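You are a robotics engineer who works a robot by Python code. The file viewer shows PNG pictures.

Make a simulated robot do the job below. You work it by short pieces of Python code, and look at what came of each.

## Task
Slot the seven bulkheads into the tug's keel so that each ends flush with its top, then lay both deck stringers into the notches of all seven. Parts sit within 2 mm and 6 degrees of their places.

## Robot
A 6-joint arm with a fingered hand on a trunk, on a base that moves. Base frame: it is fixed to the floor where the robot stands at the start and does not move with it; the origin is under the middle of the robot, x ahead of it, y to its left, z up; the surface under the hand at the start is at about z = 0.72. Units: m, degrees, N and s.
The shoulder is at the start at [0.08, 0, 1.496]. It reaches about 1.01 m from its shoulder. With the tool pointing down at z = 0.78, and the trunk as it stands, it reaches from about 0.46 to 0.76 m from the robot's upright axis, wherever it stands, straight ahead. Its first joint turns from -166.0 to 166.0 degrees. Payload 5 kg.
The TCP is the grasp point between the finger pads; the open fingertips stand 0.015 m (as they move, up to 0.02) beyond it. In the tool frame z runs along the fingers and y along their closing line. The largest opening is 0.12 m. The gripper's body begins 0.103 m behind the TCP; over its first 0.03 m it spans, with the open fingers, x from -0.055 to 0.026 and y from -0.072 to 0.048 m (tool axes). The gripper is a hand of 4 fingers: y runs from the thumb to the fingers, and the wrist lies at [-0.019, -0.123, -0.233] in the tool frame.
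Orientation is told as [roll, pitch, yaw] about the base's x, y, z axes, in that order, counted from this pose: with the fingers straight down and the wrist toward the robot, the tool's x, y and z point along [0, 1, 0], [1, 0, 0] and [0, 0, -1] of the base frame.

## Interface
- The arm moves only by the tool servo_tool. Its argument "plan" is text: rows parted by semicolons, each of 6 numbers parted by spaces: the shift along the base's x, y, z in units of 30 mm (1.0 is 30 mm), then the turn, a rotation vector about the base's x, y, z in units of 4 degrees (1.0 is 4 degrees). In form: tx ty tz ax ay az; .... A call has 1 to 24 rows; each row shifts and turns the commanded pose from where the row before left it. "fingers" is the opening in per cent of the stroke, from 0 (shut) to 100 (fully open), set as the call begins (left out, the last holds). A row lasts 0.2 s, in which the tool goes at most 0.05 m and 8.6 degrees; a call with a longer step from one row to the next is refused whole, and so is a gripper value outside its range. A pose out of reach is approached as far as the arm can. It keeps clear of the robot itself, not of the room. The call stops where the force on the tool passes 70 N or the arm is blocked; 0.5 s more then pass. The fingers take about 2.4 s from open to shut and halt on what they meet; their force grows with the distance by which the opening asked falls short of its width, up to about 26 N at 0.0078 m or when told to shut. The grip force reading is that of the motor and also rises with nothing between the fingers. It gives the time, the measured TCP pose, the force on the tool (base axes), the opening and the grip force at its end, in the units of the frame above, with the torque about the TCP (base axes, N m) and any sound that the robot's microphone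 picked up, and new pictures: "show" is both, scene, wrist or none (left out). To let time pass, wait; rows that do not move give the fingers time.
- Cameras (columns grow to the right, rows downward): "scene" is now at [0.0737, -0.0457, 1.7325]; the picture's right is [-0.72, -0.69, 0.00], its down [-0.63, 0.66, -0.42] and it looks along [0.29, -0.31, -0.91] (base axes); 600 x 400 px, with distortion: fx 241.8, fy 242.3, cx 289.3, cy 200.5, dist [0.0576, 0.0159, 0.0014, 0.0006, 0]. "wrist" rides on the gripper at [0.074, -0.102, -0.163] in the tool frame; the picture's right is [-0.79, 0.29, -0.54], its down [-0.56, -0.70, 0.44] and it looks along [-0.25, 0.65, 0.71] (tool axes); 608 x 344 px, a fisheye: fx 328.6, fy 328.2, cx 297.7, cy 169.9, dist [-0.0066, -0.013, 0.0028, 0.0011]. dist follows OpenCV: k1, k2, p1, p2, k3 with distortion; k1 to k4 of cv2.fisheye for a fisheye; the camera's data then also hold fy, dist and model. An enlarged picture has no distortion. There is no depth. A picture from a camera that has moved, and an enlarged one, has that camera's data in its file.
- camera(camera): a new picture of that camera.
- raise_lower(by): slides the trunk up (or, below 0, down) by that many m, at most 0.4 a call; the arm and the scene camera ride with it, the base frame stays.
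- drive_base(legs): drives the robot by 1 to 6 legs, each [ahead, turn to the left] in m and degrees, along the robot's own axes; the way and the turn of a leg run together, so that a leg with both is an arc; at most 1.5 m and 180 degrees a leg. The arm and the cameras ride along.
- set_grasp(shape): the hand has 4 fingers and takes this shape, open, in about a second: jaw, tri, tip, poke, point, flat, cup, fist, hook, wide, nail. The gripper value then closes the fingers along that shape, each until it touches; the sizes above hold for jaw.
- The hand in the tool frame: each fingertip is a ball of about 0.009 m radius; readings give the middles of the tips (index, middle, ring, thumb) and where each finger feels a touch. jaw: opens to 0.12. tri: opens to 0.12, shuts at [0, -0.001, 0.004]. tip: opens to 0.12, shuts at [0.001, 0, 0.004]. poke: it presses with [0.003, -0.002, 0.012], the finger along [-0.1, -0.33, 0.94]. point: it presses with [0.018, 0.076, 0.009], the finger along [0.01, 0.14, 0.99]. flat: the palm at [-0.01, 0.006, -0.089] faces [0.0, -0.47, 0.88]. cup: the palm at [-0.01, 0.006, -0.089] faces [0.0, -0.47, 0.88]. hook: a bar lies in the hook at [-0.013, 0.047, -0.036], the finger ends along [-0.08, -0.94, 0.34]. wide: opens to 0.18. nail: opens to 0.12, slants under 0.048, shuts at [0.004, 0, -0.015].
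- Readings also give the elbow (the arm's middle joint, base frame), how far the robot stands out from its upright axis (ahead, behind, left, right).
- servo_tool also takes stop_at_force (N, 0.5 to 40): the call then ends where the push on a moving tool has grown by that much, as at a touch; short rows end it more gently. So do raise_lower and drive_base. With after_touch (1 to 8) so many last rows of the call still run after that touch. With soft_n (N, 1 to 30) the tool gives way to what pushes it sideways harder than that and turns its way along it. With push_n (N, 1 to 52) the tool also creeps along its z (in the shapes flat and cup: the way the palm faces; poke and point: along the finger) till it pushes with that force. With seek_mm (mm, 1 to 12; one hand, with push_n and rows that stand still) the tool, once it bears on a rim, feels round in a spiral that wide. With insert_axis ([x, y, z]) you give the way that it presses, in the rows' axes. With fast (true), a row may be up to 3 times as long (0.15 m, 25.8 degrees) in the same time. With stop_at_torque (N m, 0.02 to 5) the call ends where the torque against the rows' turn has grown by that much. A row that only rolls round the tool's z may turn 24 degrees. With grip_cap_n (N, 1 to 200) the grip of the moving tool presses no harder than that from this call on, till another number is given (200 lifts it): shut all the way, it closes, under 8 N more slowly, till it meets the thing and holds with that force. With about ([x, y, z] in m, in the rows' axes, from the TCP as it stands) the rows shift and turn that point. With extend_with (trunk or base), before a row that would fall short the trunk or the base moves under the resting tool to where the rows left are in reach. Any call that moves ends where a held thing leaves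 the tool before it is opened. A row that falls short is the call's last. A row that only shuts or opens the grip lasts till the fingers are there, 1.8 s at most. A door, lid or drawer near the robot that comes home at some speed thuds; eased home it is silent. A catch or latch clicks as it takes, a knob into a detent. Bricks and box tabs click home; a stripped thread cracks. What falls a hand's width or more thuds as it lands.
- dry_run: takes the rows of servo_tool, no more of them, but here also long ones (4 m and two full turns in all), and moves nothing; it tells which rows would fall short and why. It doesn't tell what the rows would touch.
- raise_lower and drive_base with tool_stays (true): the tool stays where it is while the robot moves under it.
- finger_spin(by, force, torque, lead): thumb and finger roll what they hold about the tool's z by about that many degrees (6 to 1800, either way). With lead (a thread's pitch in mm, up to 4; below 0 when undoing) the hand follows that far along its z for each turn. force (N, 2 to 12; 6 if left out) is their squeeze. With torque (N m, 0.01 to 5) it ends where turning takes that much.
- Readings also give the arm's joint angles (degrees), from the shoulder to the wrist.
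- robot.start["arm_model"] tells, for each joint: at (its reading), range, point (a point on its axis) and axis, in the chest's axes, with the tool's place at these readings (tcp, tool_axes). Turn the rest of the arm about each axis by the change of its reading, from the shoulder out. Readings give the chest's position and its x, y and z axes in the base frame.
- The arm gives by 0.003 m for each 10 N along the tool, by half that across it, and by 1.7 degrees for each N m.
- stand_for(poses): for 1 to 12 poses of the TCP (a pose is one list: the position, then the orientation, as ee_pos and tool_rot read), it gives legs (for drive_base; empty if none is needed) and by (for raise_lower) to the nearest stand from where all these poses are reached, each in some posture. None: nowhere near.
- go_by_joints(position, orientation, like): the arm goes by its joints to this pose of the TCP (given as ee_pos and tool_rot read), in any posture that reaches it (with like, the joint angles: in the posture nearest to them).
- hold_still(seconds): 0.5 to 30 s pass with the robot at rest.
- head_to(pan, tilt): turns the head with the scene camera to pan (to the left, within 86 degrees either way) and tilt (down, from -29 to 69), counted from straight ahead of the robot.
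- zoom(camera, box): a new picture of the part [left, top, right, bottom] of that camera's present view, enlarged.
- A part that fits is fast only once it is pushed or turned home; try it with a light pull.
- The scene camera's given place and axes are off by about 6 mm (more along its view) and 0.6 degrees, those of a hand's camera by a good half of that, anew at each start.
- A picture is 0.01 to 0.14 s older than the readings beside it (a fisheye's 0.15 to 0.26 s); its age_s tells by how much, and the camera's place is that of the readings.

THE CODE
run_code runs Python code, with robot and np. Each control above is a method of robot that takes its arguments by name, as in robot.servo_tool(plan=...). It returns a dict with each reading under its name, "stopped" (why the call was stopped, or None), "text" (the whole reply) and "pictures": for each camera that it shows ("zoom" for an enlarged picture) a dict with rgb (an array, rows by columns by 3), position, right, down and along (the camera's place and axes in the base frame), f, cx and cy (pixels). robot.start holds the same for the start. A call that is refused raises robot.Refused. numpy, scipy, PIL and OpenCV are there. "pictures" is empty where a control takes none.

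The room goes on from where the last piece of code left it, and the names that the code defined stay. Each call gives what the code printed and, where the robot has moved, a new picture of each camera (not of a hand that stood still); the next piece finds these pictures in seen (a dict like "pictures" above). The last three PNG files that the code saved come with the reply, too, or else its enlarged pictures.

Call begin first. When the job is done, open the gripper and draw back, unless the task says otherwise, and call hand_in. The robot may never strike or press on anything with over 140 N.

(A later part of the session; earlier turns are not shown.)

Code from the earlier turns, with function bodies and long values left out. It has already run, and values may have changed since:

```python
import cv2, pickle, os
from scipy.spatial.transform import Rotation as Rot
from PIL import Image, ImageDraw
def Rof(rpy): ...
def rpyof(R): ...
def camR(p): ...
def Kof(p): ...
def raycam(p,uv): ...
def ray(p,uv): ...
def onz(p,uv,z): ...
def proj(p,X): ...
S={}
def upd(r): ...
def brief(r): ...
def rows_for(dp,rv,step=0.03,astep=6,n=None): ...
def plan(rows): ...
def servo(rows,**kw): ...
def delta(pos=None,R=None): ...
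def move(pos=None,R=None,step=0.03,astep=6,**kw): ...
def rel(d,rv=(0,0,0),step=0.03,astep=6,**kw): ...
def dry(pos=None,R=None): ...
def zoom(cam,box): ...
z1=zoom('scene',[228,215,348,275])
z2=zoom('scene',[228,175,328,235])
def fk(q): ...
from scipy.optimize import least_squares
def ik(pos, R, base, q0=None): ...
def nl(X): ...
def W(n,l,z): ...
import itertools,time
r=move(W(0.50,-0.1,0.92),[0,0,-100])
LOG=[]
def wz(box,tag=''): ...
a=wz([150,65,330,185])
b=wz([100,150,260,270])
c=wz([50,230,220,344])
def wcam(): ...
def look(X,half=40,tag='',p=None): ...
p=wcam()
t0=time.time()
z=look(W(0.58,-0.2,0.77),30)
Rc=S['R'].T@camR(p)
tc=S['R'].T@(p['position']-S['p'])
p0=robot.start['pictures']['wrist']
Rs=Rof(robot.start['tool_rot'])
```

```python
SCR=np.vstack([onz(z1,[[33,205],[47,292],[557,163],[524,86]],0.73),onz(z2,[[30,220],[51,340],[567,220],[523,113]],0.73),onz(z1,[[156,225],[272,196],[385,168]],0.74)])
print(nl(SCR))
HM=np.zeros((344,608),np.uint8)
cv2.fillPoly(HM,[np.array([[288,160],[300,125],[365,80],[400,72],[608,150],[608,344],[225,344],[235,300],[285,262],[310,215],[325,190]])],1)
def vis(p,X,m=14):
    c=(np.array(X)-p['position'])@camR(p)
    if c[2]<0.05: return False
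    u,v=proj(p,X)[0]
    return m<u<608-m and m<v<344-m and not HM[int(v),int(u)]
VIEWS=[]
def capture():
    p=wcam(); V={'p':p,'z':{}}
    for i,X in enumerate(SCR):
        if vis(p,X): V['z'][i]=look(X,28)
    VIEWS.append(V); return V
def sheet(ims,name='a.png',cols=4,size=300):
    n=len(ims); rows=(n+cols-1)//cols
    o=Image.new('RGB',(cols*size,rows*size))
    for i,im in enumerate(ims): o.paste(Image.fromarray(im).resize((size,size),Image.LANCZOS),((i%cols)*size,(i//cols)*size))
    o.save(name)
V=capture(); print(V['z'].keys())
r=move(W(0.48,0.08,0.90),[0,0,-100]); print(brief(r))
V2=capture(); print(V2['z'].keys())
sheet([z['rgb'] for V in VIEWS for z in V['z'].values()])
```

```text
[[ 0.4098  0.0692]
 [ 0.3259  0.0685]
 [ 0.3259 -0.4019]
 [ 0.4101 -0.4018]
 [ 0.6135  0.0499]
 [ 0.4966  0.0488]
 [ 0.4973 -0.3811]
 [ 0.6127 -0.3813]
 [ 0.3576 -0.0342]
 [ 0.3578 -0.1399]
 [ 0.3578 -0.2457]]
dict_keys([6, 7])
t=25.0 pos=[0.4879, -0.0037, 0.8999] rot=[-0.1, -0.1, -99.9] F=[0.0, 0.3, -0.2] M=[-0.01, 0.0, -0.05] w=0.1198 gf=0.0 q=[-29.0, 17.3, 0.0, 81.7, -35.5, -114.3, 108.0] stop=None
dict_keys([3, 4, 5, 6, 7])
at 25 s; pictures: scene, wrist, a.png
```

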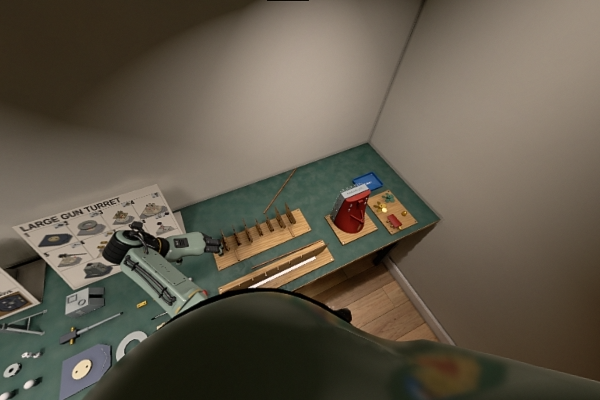

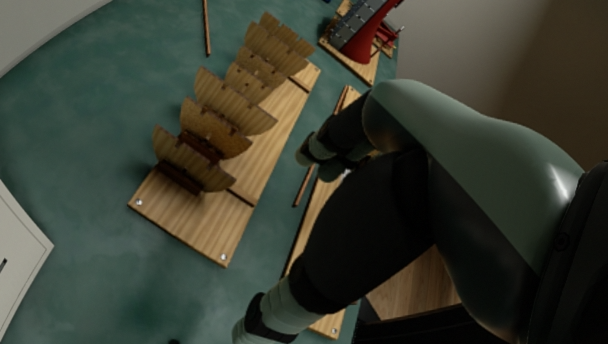

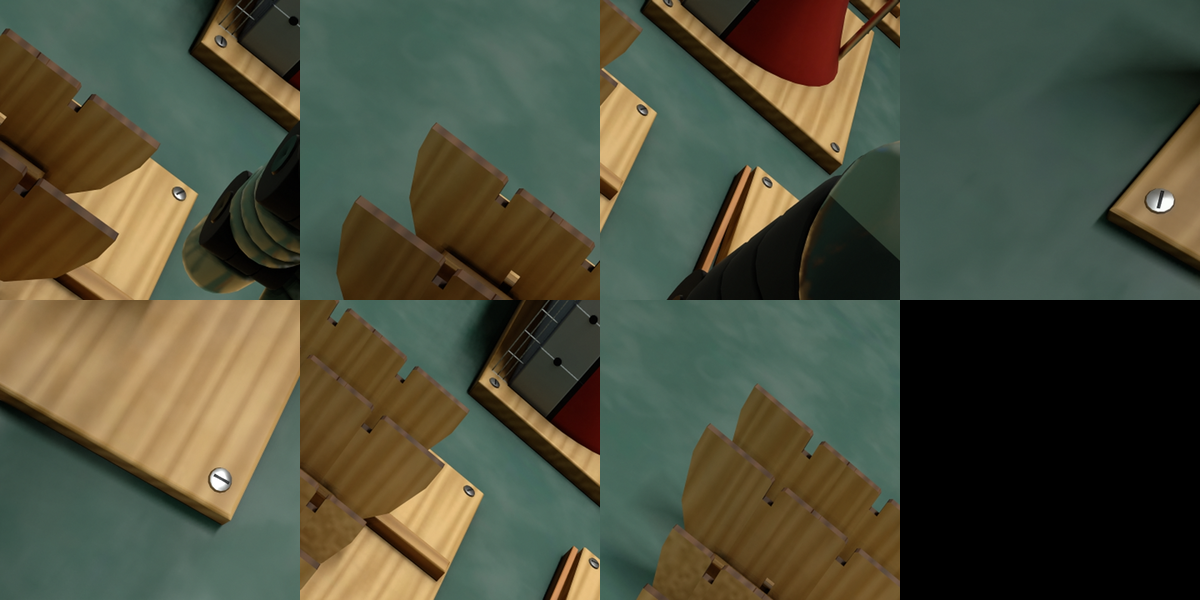

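```python
from scipy import ndimage as ndi
def findscrew(z,X,dia=0.007,maxd=0.035):
    im=cv2.GaussianBlur(z['rgb'].astype(np.float32),(0,0),1.0)
    s=(im[...,0]-im[...,2])/(im[...,0]+im[...,2]+8)
    dist=np.linalg.norm(np.array(X)-z['position']); px=z['f']/max(0.05,(np.array(X)-z['position'])@z['along'])
    m=s<0.16
    lab,n=ndi.label(m); best=None; uv0=proj(z,X)[0]
    for k,sl in enumerate(ndi.find_objects(lab)):
        if sl[0].start==0 or sl[1].start==0 or sl[0].stop==im.shape[0] or sl[1].stop==im.shape[1]: continue
        mm=ndi.binary_fill_holes(lab[sl]==k+1); A=mm.sum()
        Ae=np.pi/4*(dia*px)**2
        if not 0.2*Ae<A<2.2*Ae: continue
        cs,_=cv2.findContours(mm.astype(np.uint8),cv2.RETR_EXTERNAL,cv2.CHAIN_APPROX_NONE)
        h=cv2.convexHull(cs[0]); hm=np.zeros(mm.shape,np.uint8); cv2.fillPoly(hm,[h],1)
        if A<0.8*hm.sum(): continue
        yy,xx=np.nonzero(hm); c=np.array([xx.mean()+sl[1].start,yy.mean()+sl[0].start])
        d=np.linalg.norm(c-uv0)/px
        if d<maxd and (best is None or d<best[0]): best=(d,c,np.sqrt(hm.sum()*4/np.pi)/px)
    return best
for vi,V in enumerate(VIEWS):
    for i,z in V['z'].items():
        b=findscrew(z,SCR[i])
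        if b: print(vi,i,b,nl(onz(z,b[1],0.73)),nl(SCR[i]))
B1=[wz([145,105,245,205],'rack'),wz([180,60,280,160],'rack'),wz([220,10,320,110],'rack')]
```

```text
0 6 (np.float64(0.02345997726538971), array([362.9505, 391.7938]), np.float64(0.005700699019441713)) [[ 0.4763 -0.3699]] [[ 0.4973 -0.3811]]
1 3 (np.float64(0.02027115040264949), array([338.7333, 368.6762]), np.float64(0.004732609402307888)) [[ 0.3916 -0.3933]] [[ 0.4101 -0.4018]]
1 4 (np.float64(0.031462425720947346), array([527.3251, 406.1345]), np.float64(0.007244630247722274)) [[0.5841 0.0487]] [[0.6135 0.0499]]
1 5 (np.float64(0.022323774390986664), array([446.8176, 363.4427]), np.float64(0.006893601356444487)) [[0.4738 0.0477]] [[0.4966 0.0488]]
1 6 (np.float64(0.02287563619719629), array([342.5278, 386.254 ]), np.float64(0.004904880200679887)) [[ 0.4777 -0.3662]] [[ 0.4973 -0.3811]]
at 25 s; pictures: 047_zoom.png, 048_zoom.png, 049_zoom.png
```

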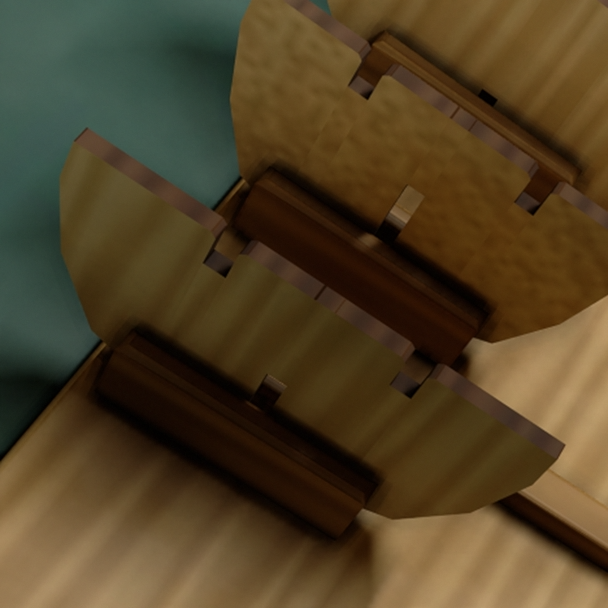

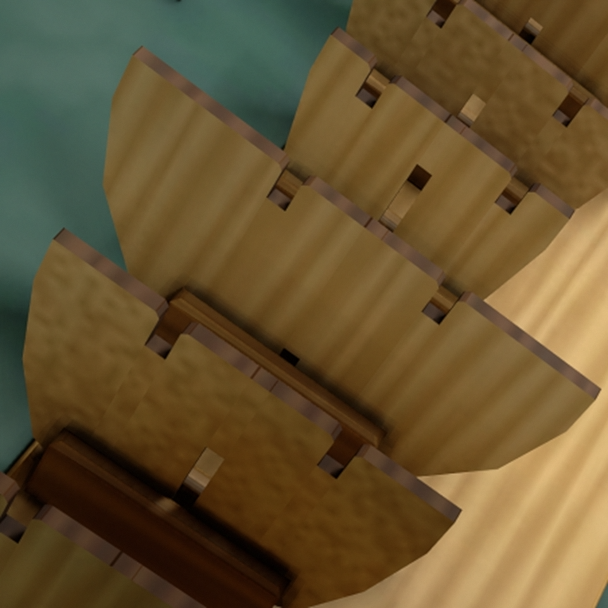

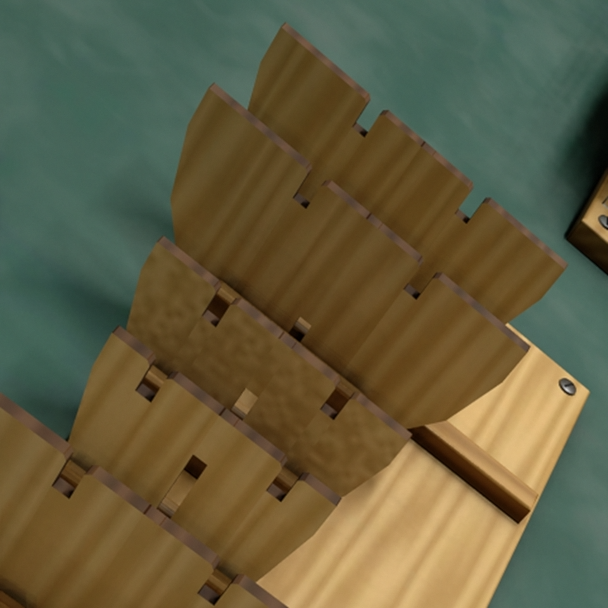

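```python
SCR=np.array([W(n,l,z) for n,l,z in [(0.391,0.068,0.73),(0.311,0.068,0.73),(0.311,-0.393,0.73),(0.391,-0.393,0.73),(0.584,0.048,0.73),(0.474,0.048,0.73),(0.476,-0.372,0.73),(0.586,-0.372,0.73),(0.341,-0.034,0.74),(0.341,-0.138,0.74),(0.341,-0.242,0.74)]])
def tryview(n,l,z,rpy):
    d=dry(W(n,l,z),rpy)
    if not d.startswith('every row'): print((n,l,z,rpy),d[:300]); return
    r=move(W(n,l,z),rpy); r=upd(robot.hold_still(seconds=0.5)); V=capture(); print(brief(r),list(V['z'].keys()))
tryview(0.40,0.0,0.89,[0,0,-55])
tryview(0.40,-0.10,0.89,[0,0,-10])
tryview(0.40,-0.25,0.90,[0,0,-10])
tryview(0.40,-0.33,0.92,[0,0,20])
sheet([V['p']['rgb'] for V in VIEWS[2:]],cols=2,size=500)
```

```text
t=27.6 pos=[0.3911, -0.0721, 0.8904] rot=[-0.2, -0.1, -54.9] F=[0.4, 0.2, 0.0] M=[-0.01, 0.0, 0.02] w=0.1198 gf=0.1 q=[-21.5, -11.8, 0.0, 113.9, -33.6, -86.1, 63.5] stop=None [0, 4, 5]
(0.4, -0.1, 0.89, [0, 0, -10]) would fall short: row 5, 6, 7, 8, 9, 10, 11, 12 (row 5: the arm would meet the robot's body; short by 0.003 m and 1.0 degrees; another posture of the arm reaches the last pose; with extend_with the robot looks for a place from which the rows are in reach)
fingertips at the last pose, as now bent (ba
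(0.4, -0.25, 0.9, [0, 0, -10]) would fall short: row 6, 7, 8, 9, 10, 11, 12 (row 6: the arm would meet the robot's body; short by 0.019 m and 4.0 degrees; another posture of the arm reaches the last pose; with extend_with the robot looks for a place from which the rows are in reach)
fingertips at the last pose, as now bent (base 
(0.4, -0.33, 0.92, [0, 0, 20]) would fall short: row 4, 5, 6, 7, 8, 9, 10, 11, 12 (row 4: the arm would meet the robot's body; short by 0.026 m and 6.0 degrees; another posture of the arm reaches the last pose; with extend_with the robot looks for a place from which the rows are in reach)
fingertips at the last pose, as now bent
at 28 s; pictures: scene, wrist, a.png
```

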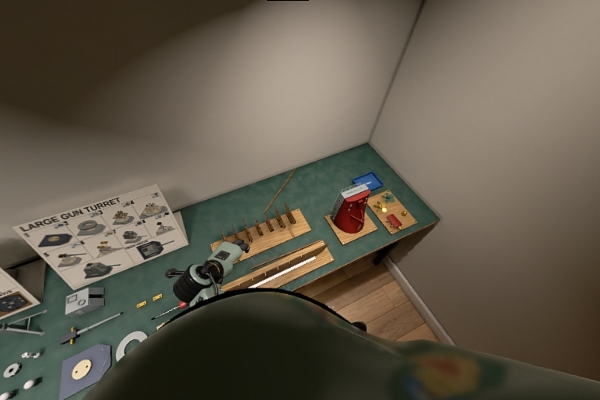

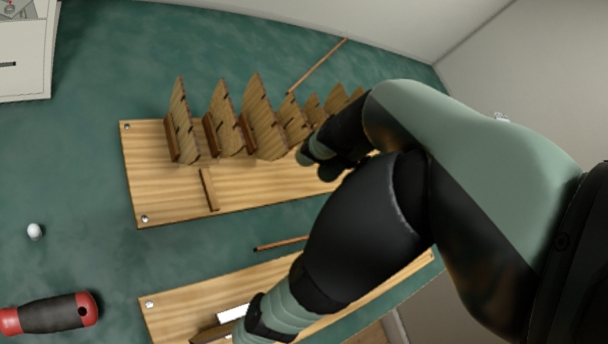

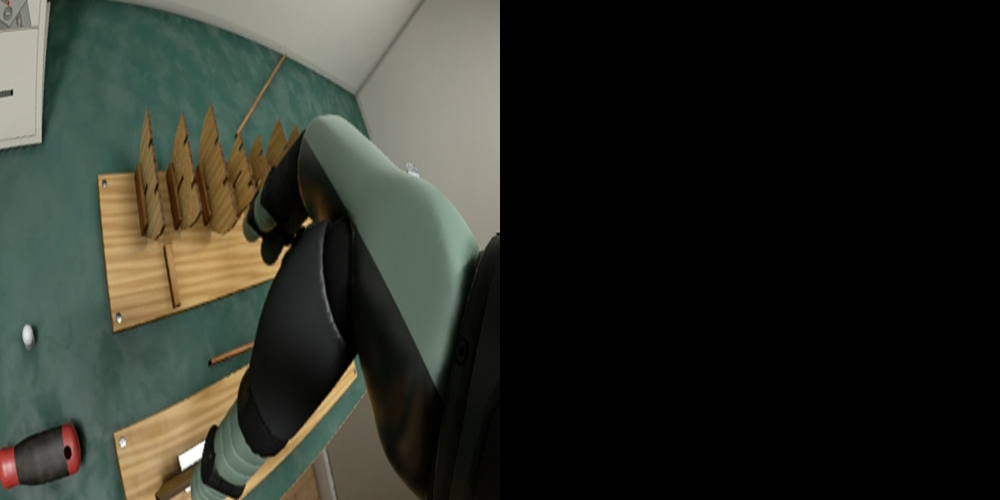

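```python
n0=len(VIEWS)
tryview(0.48,-0.05,0.90,[0,0,-10])
tryview(0.48,-0.25,0.92,[0,0,-10])
tryview(0.47,-0.33,0.94,[0,0,-35])
tryview(0.38,-0.25,0.90,[0,0,-70])
tryview(0.33,-0.18,0.88,[0,0,-100])
sheet([V['p']['rgb'] for V in VIEWS[n0:]],cols=2,size=500)
```

```text
t=30.1 pos=[0.4659, -0.1352, 0.8985] rot=[-0.1, 0.1, -10.0] F=[-0.4, -0.4, -0.9] M=[-0.04, 0.01, 0.02] w=0.1198 gf=0.1 q=[5.7, -5.6, 0.0, 109.6, 3.8, -67.3, -6.3] stop=None [0, 4, 5]
t=32.5 pos=[0.4284, -0.3281, 0.9229] rot=[0.2, 0.3, -10.0] F=[-0.5, 0.0, -0.3] M=[-0.01, 0.0, 0.01] w=0.1198 gf=0.0 q=[34.6, 4.7, 0.0, 102.2, 20.7, -76.5, -34.2] stop=None [4]
t=34.6 pos=[0.404, -0.4094, 0.9375] rot=[0.0, -0.4, -35.0] F=[0.8, 0.1, 0.4] M=[0.02, 0.0, 0.03] w=0.1198 gf=0.0 q=[38.7, 6.3, 0.0, 102.8, 8.9, -72.8, -14.0] stop=None [6, 7]
t=36.8 pos=[0.3284, -0.3148, 0.9029] rot=[0.1, 0.0, -70.2] F=[-0.8, 0.2, -0.7] M=[-0.02, -0.02, -0.02] w=0.1199 gf=0.0 q=[23.2, -10.6, 0.0, 114.9, -21.8, -74.2, 36.9] stop=None [3, 6, 7, 10]
t=38.7 pos=[0.293, -0.2353, 0.8792] rot=[0.1, 0.1, -99.5] F=[-0.4, 0.4, -0.3] M=[-0.03, -0.01, 0.01] w=0.1199 gf=0.1 q=[4.2, -12.9, 0.0, 113.1, -36.9, -95.1, 80.0] stop=None [3, 6, 7, 9, 10]
at 39 s; pictures: scene, wrist, a.png
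```

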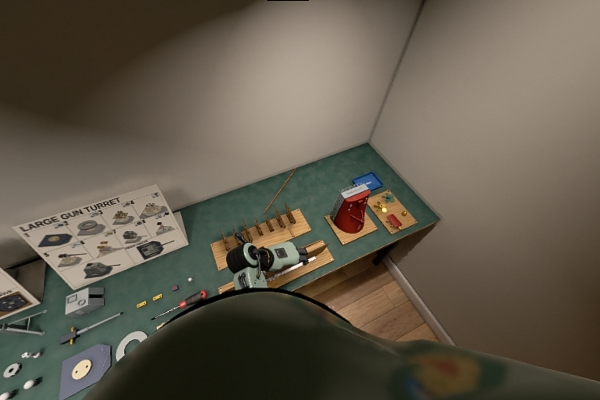

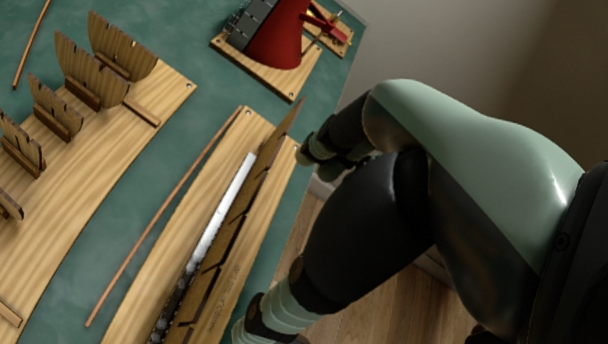

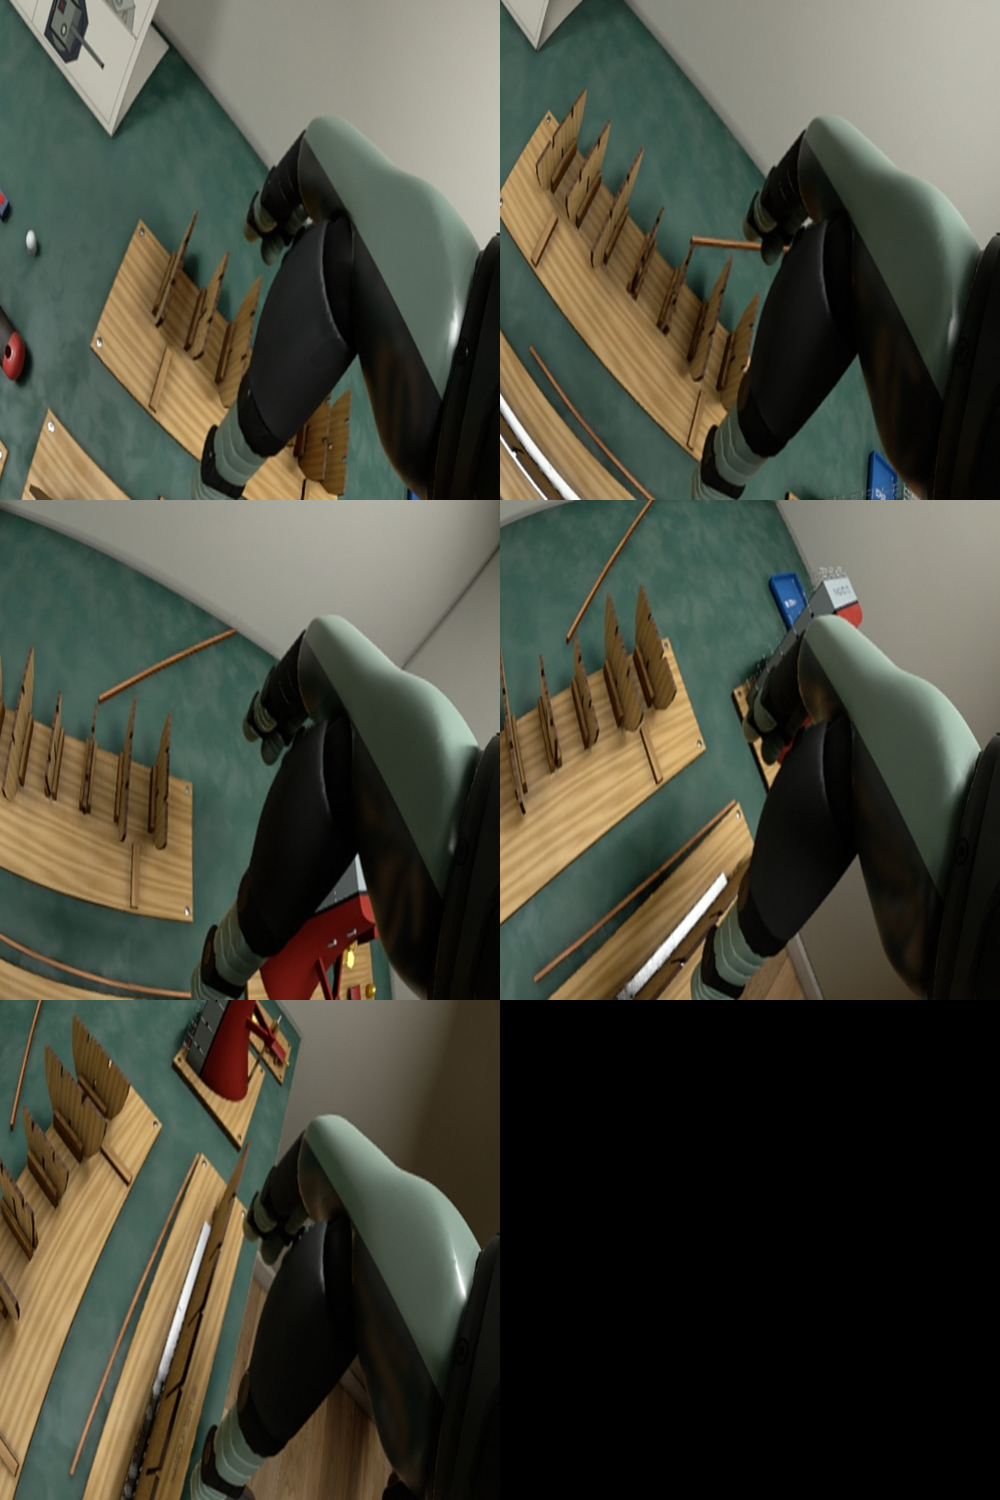

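```python
def keelshots(ls,half=45):
    out=[]
    for l in ls:
        X=W(0.355,l,0.78)
        if vis(S['w'],X): out.append(look(X,half,'keel'))
    return out
K1=keelshots([-0.11,-0.16,-0.22,-0.30])
tryview(0.35,-0.03,0.87,[0,0,-100]); K2=keelshots([0,-0.055,-0.11,-0.18])
tryview(0.35,0.08,0.86,[0,0,-90]); K3=keelshots([0.05,0,-0.055,-0.11])
sheet([z['rgb'] for z in K1+K2+K3],cols=3,size=450)
```

```text
t=40.7 pos=[0.3374, -0.0903, 0.8693] rot=[0.0, 0.0, -100.1] F=[0.0, -0.1, 0.2] M=[-0.02, -0.03, 0.02] w=0.1199 gf=0.0 q=[-23.0, -6.6, 0.0, 105.8, -36.4, -111.0, 103.0] stop=None [2, 3, 5, 6, 8, 9, 10]
t=42.5 pos=[0.3604, 0.0181, 0.859] rot=[0.2, 0.1, -90.3] F=[0.1, 0.3, 1.3] M=[0.0, -0.01, 0.0] w=0.1199 gf=0.0 q=[-39.2, -1.4, 0.0, 98.7, -34.8, -113.0, 109.8] stop=None [0, 3, 4, 5, 6, 8]
at 42 s; pictures: scene, wrist, a.png
```

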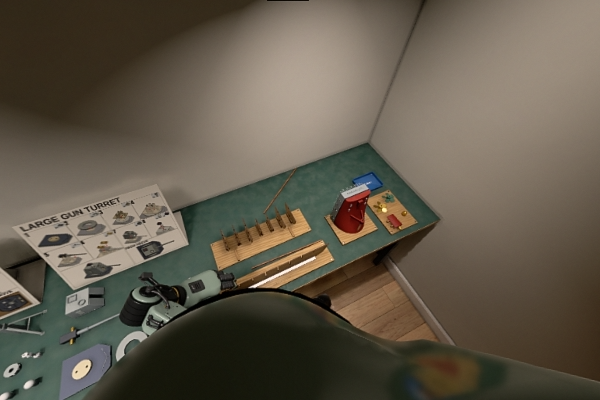

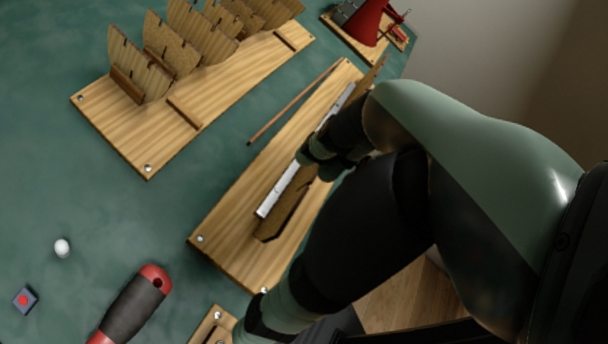

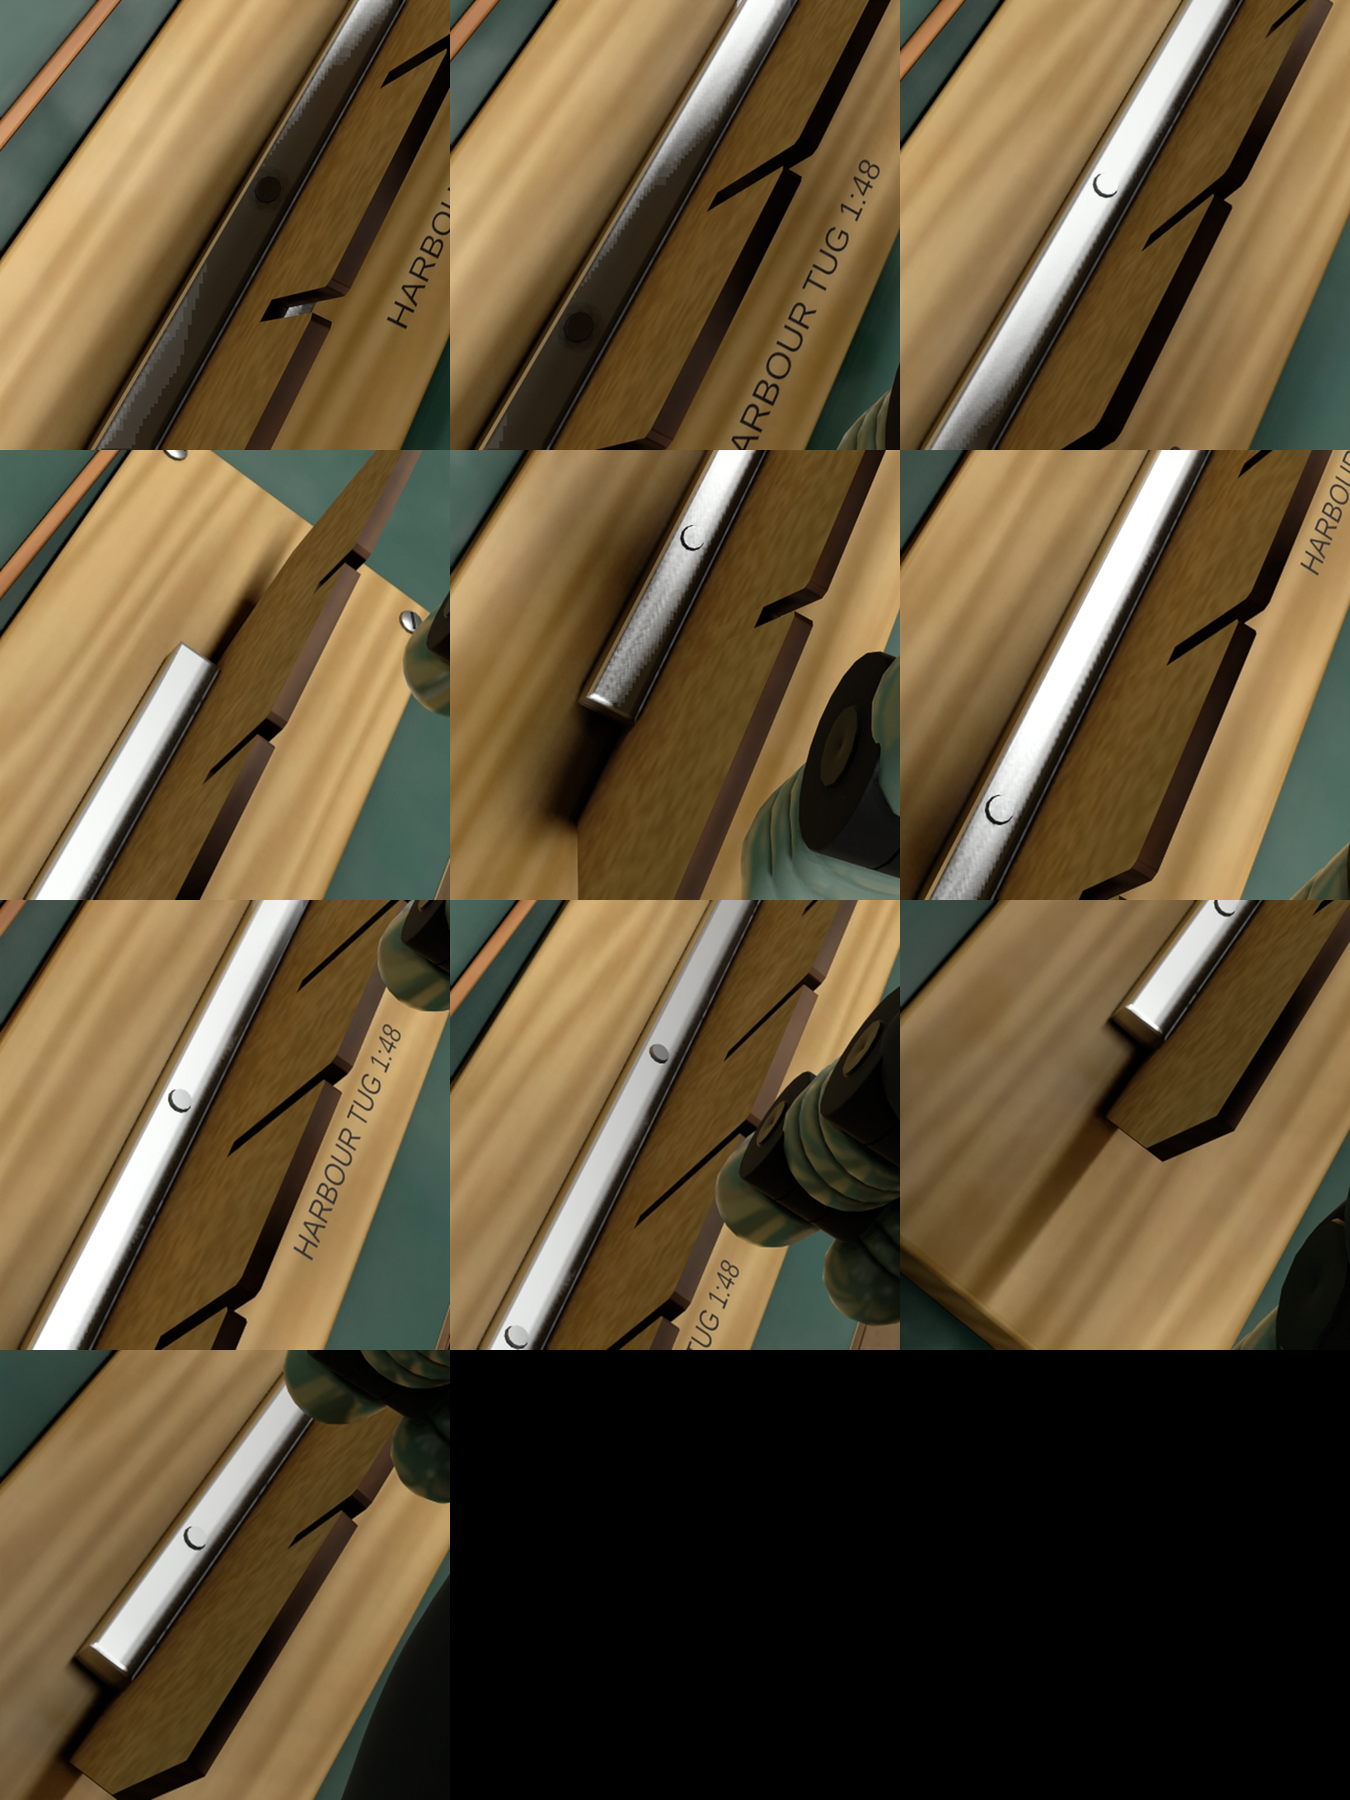

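```python
n0=len(VIEWS)
tryview(0.38,-0.15,0.88,[0,0,-100]); K4=keelshots([-0.165,-0.22,-0.28,-0.33])
tryview(0.40,-0.25,0.87,[0,0,-125]); K5=keelshots([-0.11,-0.165,-0.22,-0.28,-0.33])
tryview(0.38,-0.30,0.86,[0,0,-140]); K6=keelshots([-0.165,-0.22,-0.28,-0.33])
sheet([z['rgb'] for z in K4+K5+K6],cols=4,size=350)
```

```text
t=45.0 pos=[0.3454, -0.2181, 0.8809] rot=[-0.3, 0.0, -99.9] F=[0.2, 0.2, 0.1] M=[-0.03, 0.02, -0.01] w=0.1199 gf=0.0 q=[-1.1, -5.8, 0.0, 106.9, -37.6, -99.5, 83.5] stop=None [3, 6, 7, 10]
t=46.9 pos=[0.3525, -0.3166, 0.8695] rot=[-0.1, -0.1, -124.7] F=[-0.1, -0.5, -0.5] M=[-0.01, 0.01, -0.03] w=0.1199 gf=0.0 q=[12.6, 6.1, 0.0, 91.7, -37.3, -103.4, 94.6] stop=None [2, 3, 6, 7]
t=48.4 pos=[0.3195, -0.363, 0.861] rot=[0.0, 0.1, -140.4] F=[0.4, -0.2, -0.3] M=[0.04, 0.01, 0.01] w=0.1199 gf=0.1 q=[20.5, 9.7, 0.0, 85.6, -35.9, -105.9, 102.6] stop=None [2, 3, 6]
at 48 s; pictures: scene, wrist, a.png
```

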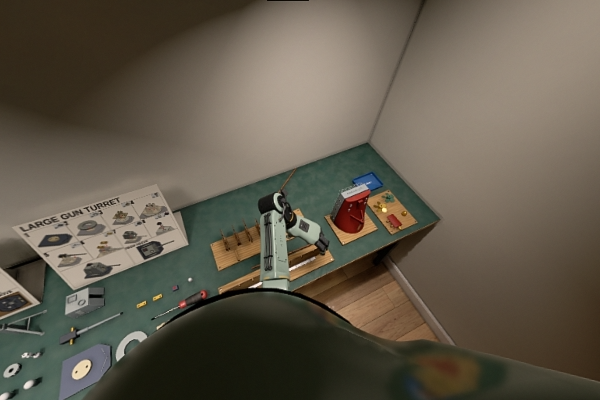

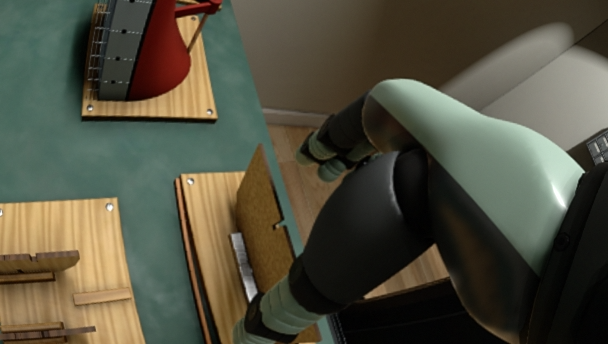

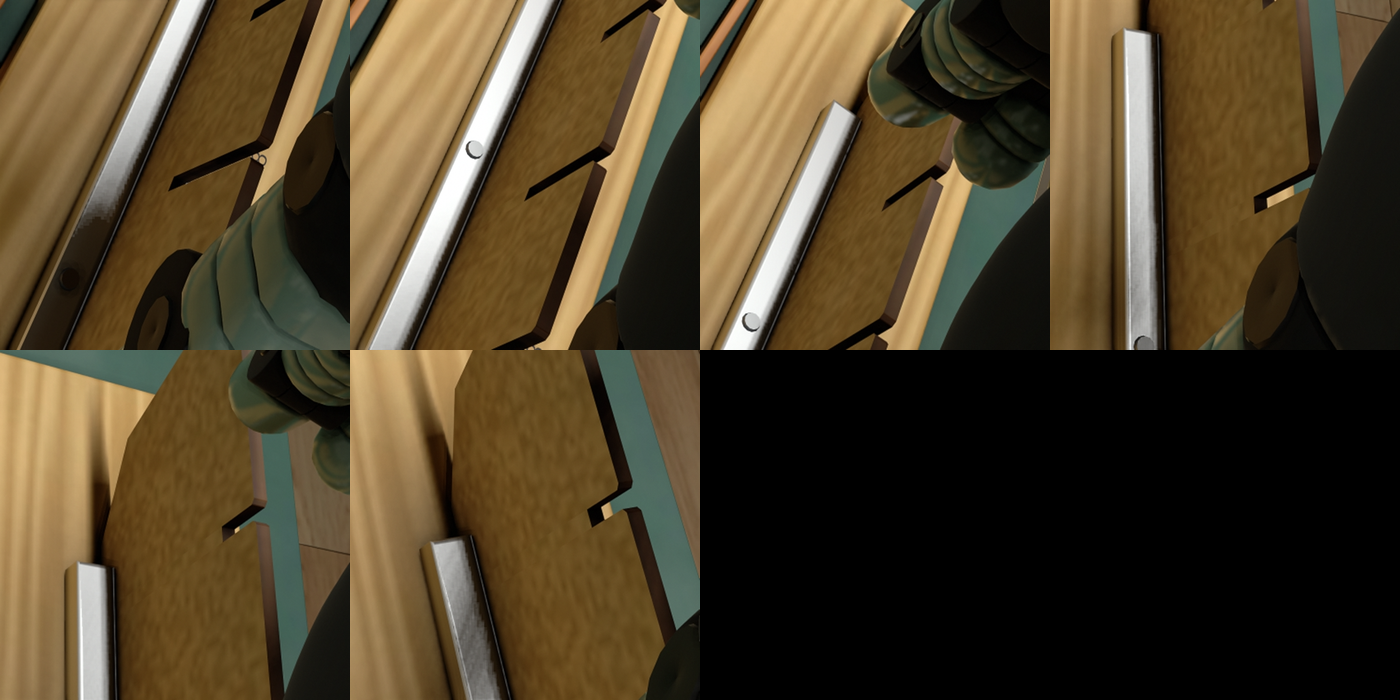

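```python
OBS=[]; ims=[]
for vi,V in enumerate(VIEWS):
    for i,z in V['z'].items():
        if i>7: continue
        b=findscrew(z,SCR[i],maxd=0.012 if vi>1 else 0.012)
        if b:
            OBS.append((vi,i,raycam(z,b[1])[0]))
            im=z['rgb'].copy(); c=b[1]; cv2.circle(im,(int(round(c[0])),int(round(c[1]))),2,(255,0,0),-1)
            pad=np.pad(im,((40,40),(40,40),(0,0))); ims.append(pad[int(c[1]):int(c[1])+80,int(c[0]):int(c[0])+80])
print(len(OBS),[(o[0],o[1]) for o in OBS])
sheet(ims,cols=10,size=120)
TCM=np.mean([V['p']['R'].T@(V['p']['position']-V['p']['tcp']) for V in VIEWS],0)
RCM=Rot.from_matrix([V['p']['R'].T@camR(V['p']) for V in VIEWS]).mean().as_matrix()
print(TCM,np.std([V['p']['R'].T@(V['p']['position']-V['p']['tcp']) for V in VIEWS],0),np.std([Rot.from_matrix(RCM.T@V['p']['R'].T@camR(V['p'])).as_rotvec(degrees=True) for V in VIEWS],0))
used=sorted(set(o[1] for o in OBS))
def ba(mode):
    def pose(V):
        p=V['p']
        if mode=='cam': return camR(p),p['position']
        if mode=='tcp': return p['R']@RCM,p['tcp']+p['R']@TCM
        a=Rot.from_matrix([camR(p),p['R']@RCM]).mean().as_matrix(); return a,(p['position']+p['tcp']+p['R']@TCM)/2
    P=[pose(V) for V in VIEWS]
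    def f(x):
        dR=Rot.from_rotvec(x[:3]).as_matrix(); dt=x[3:6]; X=x[6:].reshape(-1,3); out=[]
        for vi,i,d in OBS:
            R,t=P[vi]; c=(X[used.index(i)]-t-R@dt)@(R@dR)
            out.append((c/np.linalg.norm(c)-d)*np.linalg.norm(c)*1000)
        return np.r_[np.ravel(out),x[:3]/0.006*0.3,x[3:6]/0.004*0.3]
    s=least_squares(f,np.r_[np.zeros(6),SCR[used].ravel()],x_scale=0.001,loss='soft_l1')
    X=s.x[6:].reshape(-1,3)
    print(mode,'rms mm',np.sqrt(np.mean(s.fun[:-6]**2)*1.5),'rot',np.degrees(s.x[:3]),'t',s.x[3:6]*1000); print(np.c_[used,nl(X),X[:,2]])
    return s
for m in ('cam','tcp','both'): s=ba(m)
```

```text
35 [(0, 6), (1, 3), (1, 4), (1, 5), (1, 6), (2, 0), (2, 4), (2, 5), (3, 0), (3, 4), (3, 5), (4, 4), (5, 6), (5, 7), (6, 3), (6, 6), (6, 7), (7, 3), (7, 6), (8, 2), (8, 3), (8, 5), (8, 6), (9, 0), (9, 3), (9, 4), (9, 5), (9, 6), (10, 3), (10, 6), (11, 3), (11, 6), (11, 7), (12, 3), (12, 6)]
[ 0.0725 -0.1024 -0.1626] [0.001  0.0012 0.0008] [0.0736 0.0675 0.0685]
cam rms mm 0.549842395623077 rot [-0.0502  0.0952 -0.146 ] t [ 1.4651  2.8785 -0.7552]
[[ 0.      0.3843  0.0683  0.7325]
 [ 2.      0.3058 -0.3914  0.7309]
 [ 3.      0.3871 -0.3949  0.7288]
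 [ 4.      0.5814  0.0495  0.7272]
 [ 5.      0.4695  0.0491  0.728 ]
 [ 6.      0.4729 -0.3735  0.7253]
 [ 7.      0.5852 -0.3726  0.7251]]
tcp rms mm 0.67288286638897 rot [-0.0845  0.4567 -0.2096] t [ 0.0748  0.3359 -4.1452]
[[ 0.      0.3856  0.0684  0.7313]
 [ 2.      0.3053 -0.4002  0.7309]
 [ 3.      0.3883 -0.3952  0.7322]
 [ 4.      0.5842  0.0499  0.7273]
 [ 5.      0.472   0.0487  0.726 ]
 [ 6.      0.4744 -0.3735  0.7288]
 [ 7.      0.5869 -0.3724  0.7294]]
both rms mm 0.5141386793521012 rot [-0.0588  0.2806 -0.1778] t [ 0.6836  1.6925 -2.4107]
[[ 0.      0.3849  0.0683  0.7318]
 [ 2.      0.3067 -0.3909  0.734 ]
 [ 3.      0.3877 -0.395   0.7305]
 [ 4.      0.5828  0.0498  0.7271]
 [ 5.      0.4708  0.0489  0.7269]
 [ 6.      0.4737 -0.3734  0.7272]
 [ 7.      0.586  -0.3725  0.7272]]
at 48 s; pictures: a.png
```

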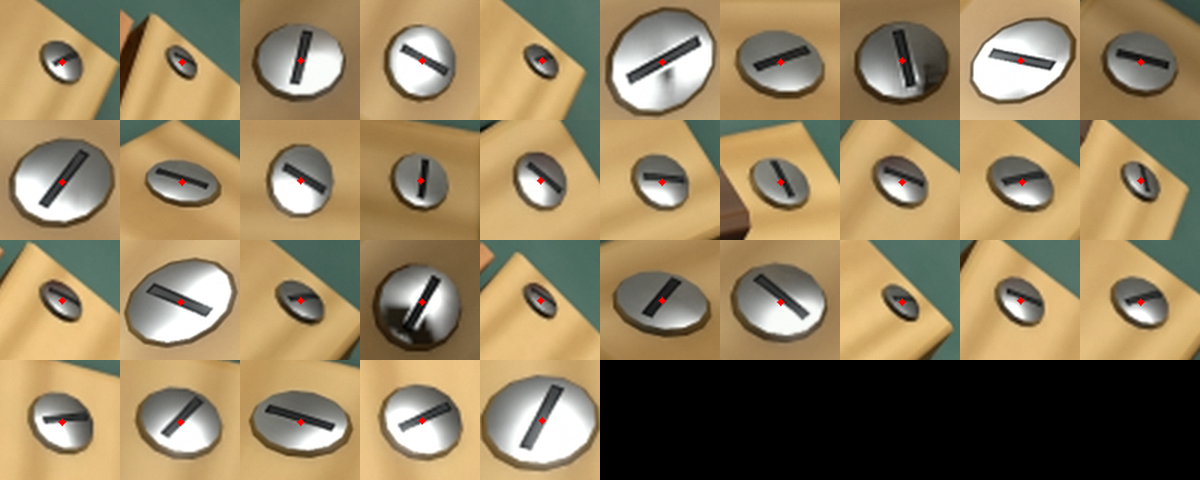

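```python
sb=ba('both')
dRc=Rot.from_rotvec(sb.x[:3]).as_matrix(); dtc=sb.x[3:6]; SCRW=dict(zip(used,sb.x[6:].reshape(-1,3)))
ANG=-9.82
nB=np.array([np.cos(np.radians(ANG)),np.sin(np.radians(ANG)),0]); lB=np.array([-nB[1],nB[0],0]); RB=np.array([nB,lB,[0,0,1]]).T
def Bc(X): return np.array(X)@RB
for k,v in SCRW.items(): print(k,Bc(v))
def cpose(z):
    a=Rot.from_matrix([camR(z),z['R']@RCM]).mean().as_matrix(); t=(z['position']+z['tcp']+z['R']@TCM)/2
    return RB.T@a@dRc, Bc(t+a@dtc)   # in bench frame
def pj(z,X,pose=None):
    R,t=cpose(z) if pose is None else pose
    c=(np.atleast_2d(X)-t)@R
    if z.get('model')=='fisheye': return cv2.fisheye.projectPoints(c.reshape(-1,1,3),np.zeros(3),np.zeros(3),Kof(z),np.array(z['dist'],float))[0].reshape(-1,2)
    return c[:,:2]/c[:,2:]*z['f']+np.array([z['cx'],z['cy']])
def bray(z,uv,pose=None):
    R,t=cpose(z) if pose is None else pose
    return t,raycam(z,uv)@R.T
def onplane(z,uv,axis,val,pose=None):
    t,d=bray(z,uv,pose); return t+d*((val-t[axis])/d[:,axis])[:,None]
def rect(z,o,u,v,w,h,res=0.0002,pose=None):
    nx,ny=int(round(w/res)),int(round(h/res))
    a,b=np.meshgrid(np.arange(nx)*res,np.arange(ny)*res)
    X=np.array(o)+a[...,None]*np.array(u)+b[...,None]*np.array(v)
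    m=pj(z,X.reshape(-1,3),pose).reshape(ny,nx,2).astype(np.float32)
    return cv2.remap(z['rgb'],m[...,0],m[...,1],cv2.INTER_CUBIC)
def tri(obs):
    A=np.zeros((3,3)); b=np.zeros(3)
    for t,d in obs:
        d=np.ravel(d); M=np.eye(3)-np.outer(d,d); A+=M; b+=M@t
    X=np.linalg.solve(A,b); return X,[np.linalg.norm(np.cross(X-t,np.ravel(d)))*1000 for t,d in obs]
def gam(im,g=0.6): return (255*(im/255.)**g).astype(np.uint8)
rows=[]
for K in (K1,K2,K3,K4,K5,K6):
    acc=None
    for z in K:
        im=rect(z,[0.347,0.08,0.81],[0,-1,0],[0,0,-1],0.5,0.09,0.0004)
        acc=im if acc is None else np.where((acc.sum(2,keepdims=True)==0),im,acc)
    rows.append(acc)
Image.fromarray(gam(np.vstack(rows))).save('a.png')
```

```text
both rms mm 0.5141386793521012 rot [-0.0588  0.2806 -0.1778] t [ 0.6836  1.6925 -2.4107]
[[ 0.      0.3849  0.0683  0.7318]
 [ 2.      0.3067 -0.3909  0.734 ]
 [ 3.      0.3877 -0.395   0.7305]
 [ 4.      0.5828  0.0498  0.7271]
 [ 5.      0.4708  0.0489  0.7269]
 [ 6.      0.4737 -0.3734  0.7272]
 [ 7.      0.586  -0.3725  0.7272]]
0 [0.3854 0.0658 0.7318]
2 [ 0.3041 -0.3929  0.734 ]
3 [ 0.3851 -0.3976  0.7305]
4 [0.5831 0.0459 0.7271]
5 [0.4711 0.0458 0.7269]
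6 [ 0.4712 -0.3765  0.7272]
7 [ 0.5835 -0.3764  0.7272]
at 48 s; pictures: a.png
```

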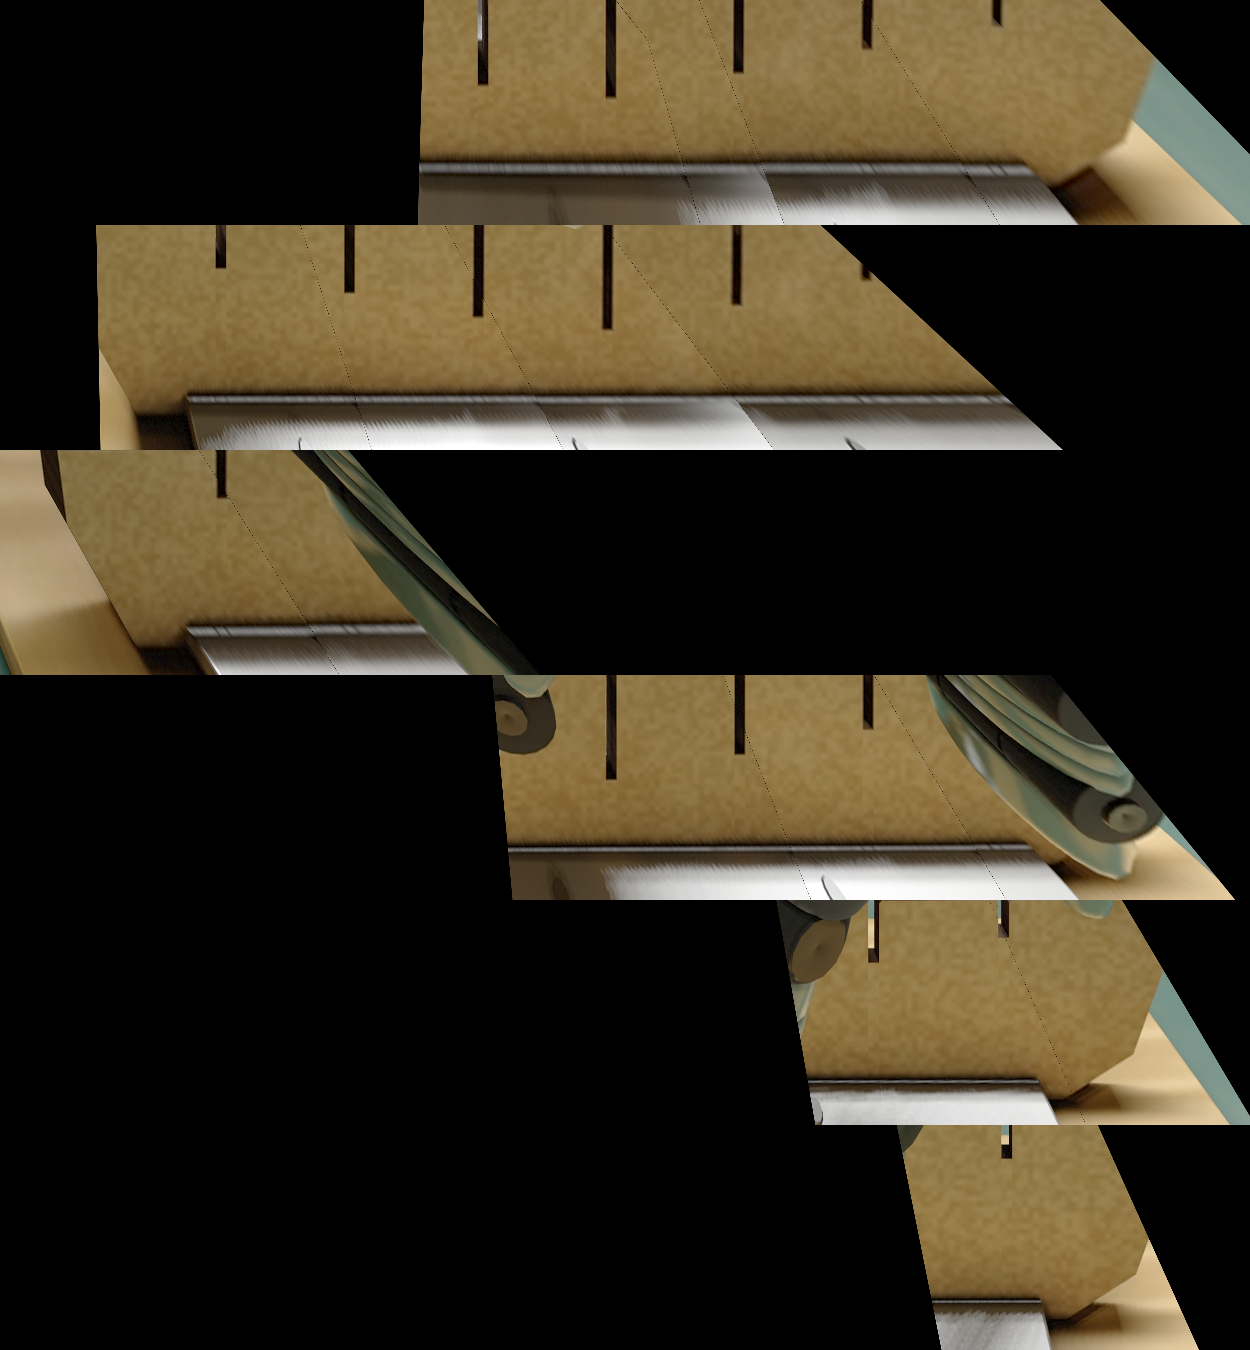

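```python
rows=[]
for K in (K1,K2,K3,K4,K5,K6):
    acc=None
    for z in K:
        im=rect(z,[0.3485,0.08,0.83],[0,-1,0],[0,0,-1],0.5,0.08,0.0004)
        acc=im if acc is None else np.where((acc.sum(2,keepdims=True)==0),im,acc)
    rows.append(acc)
Image.fromarray(gam(np.vstack(rows))).save('a.png')
```

```text
at 48 s; pictures: a.png
```

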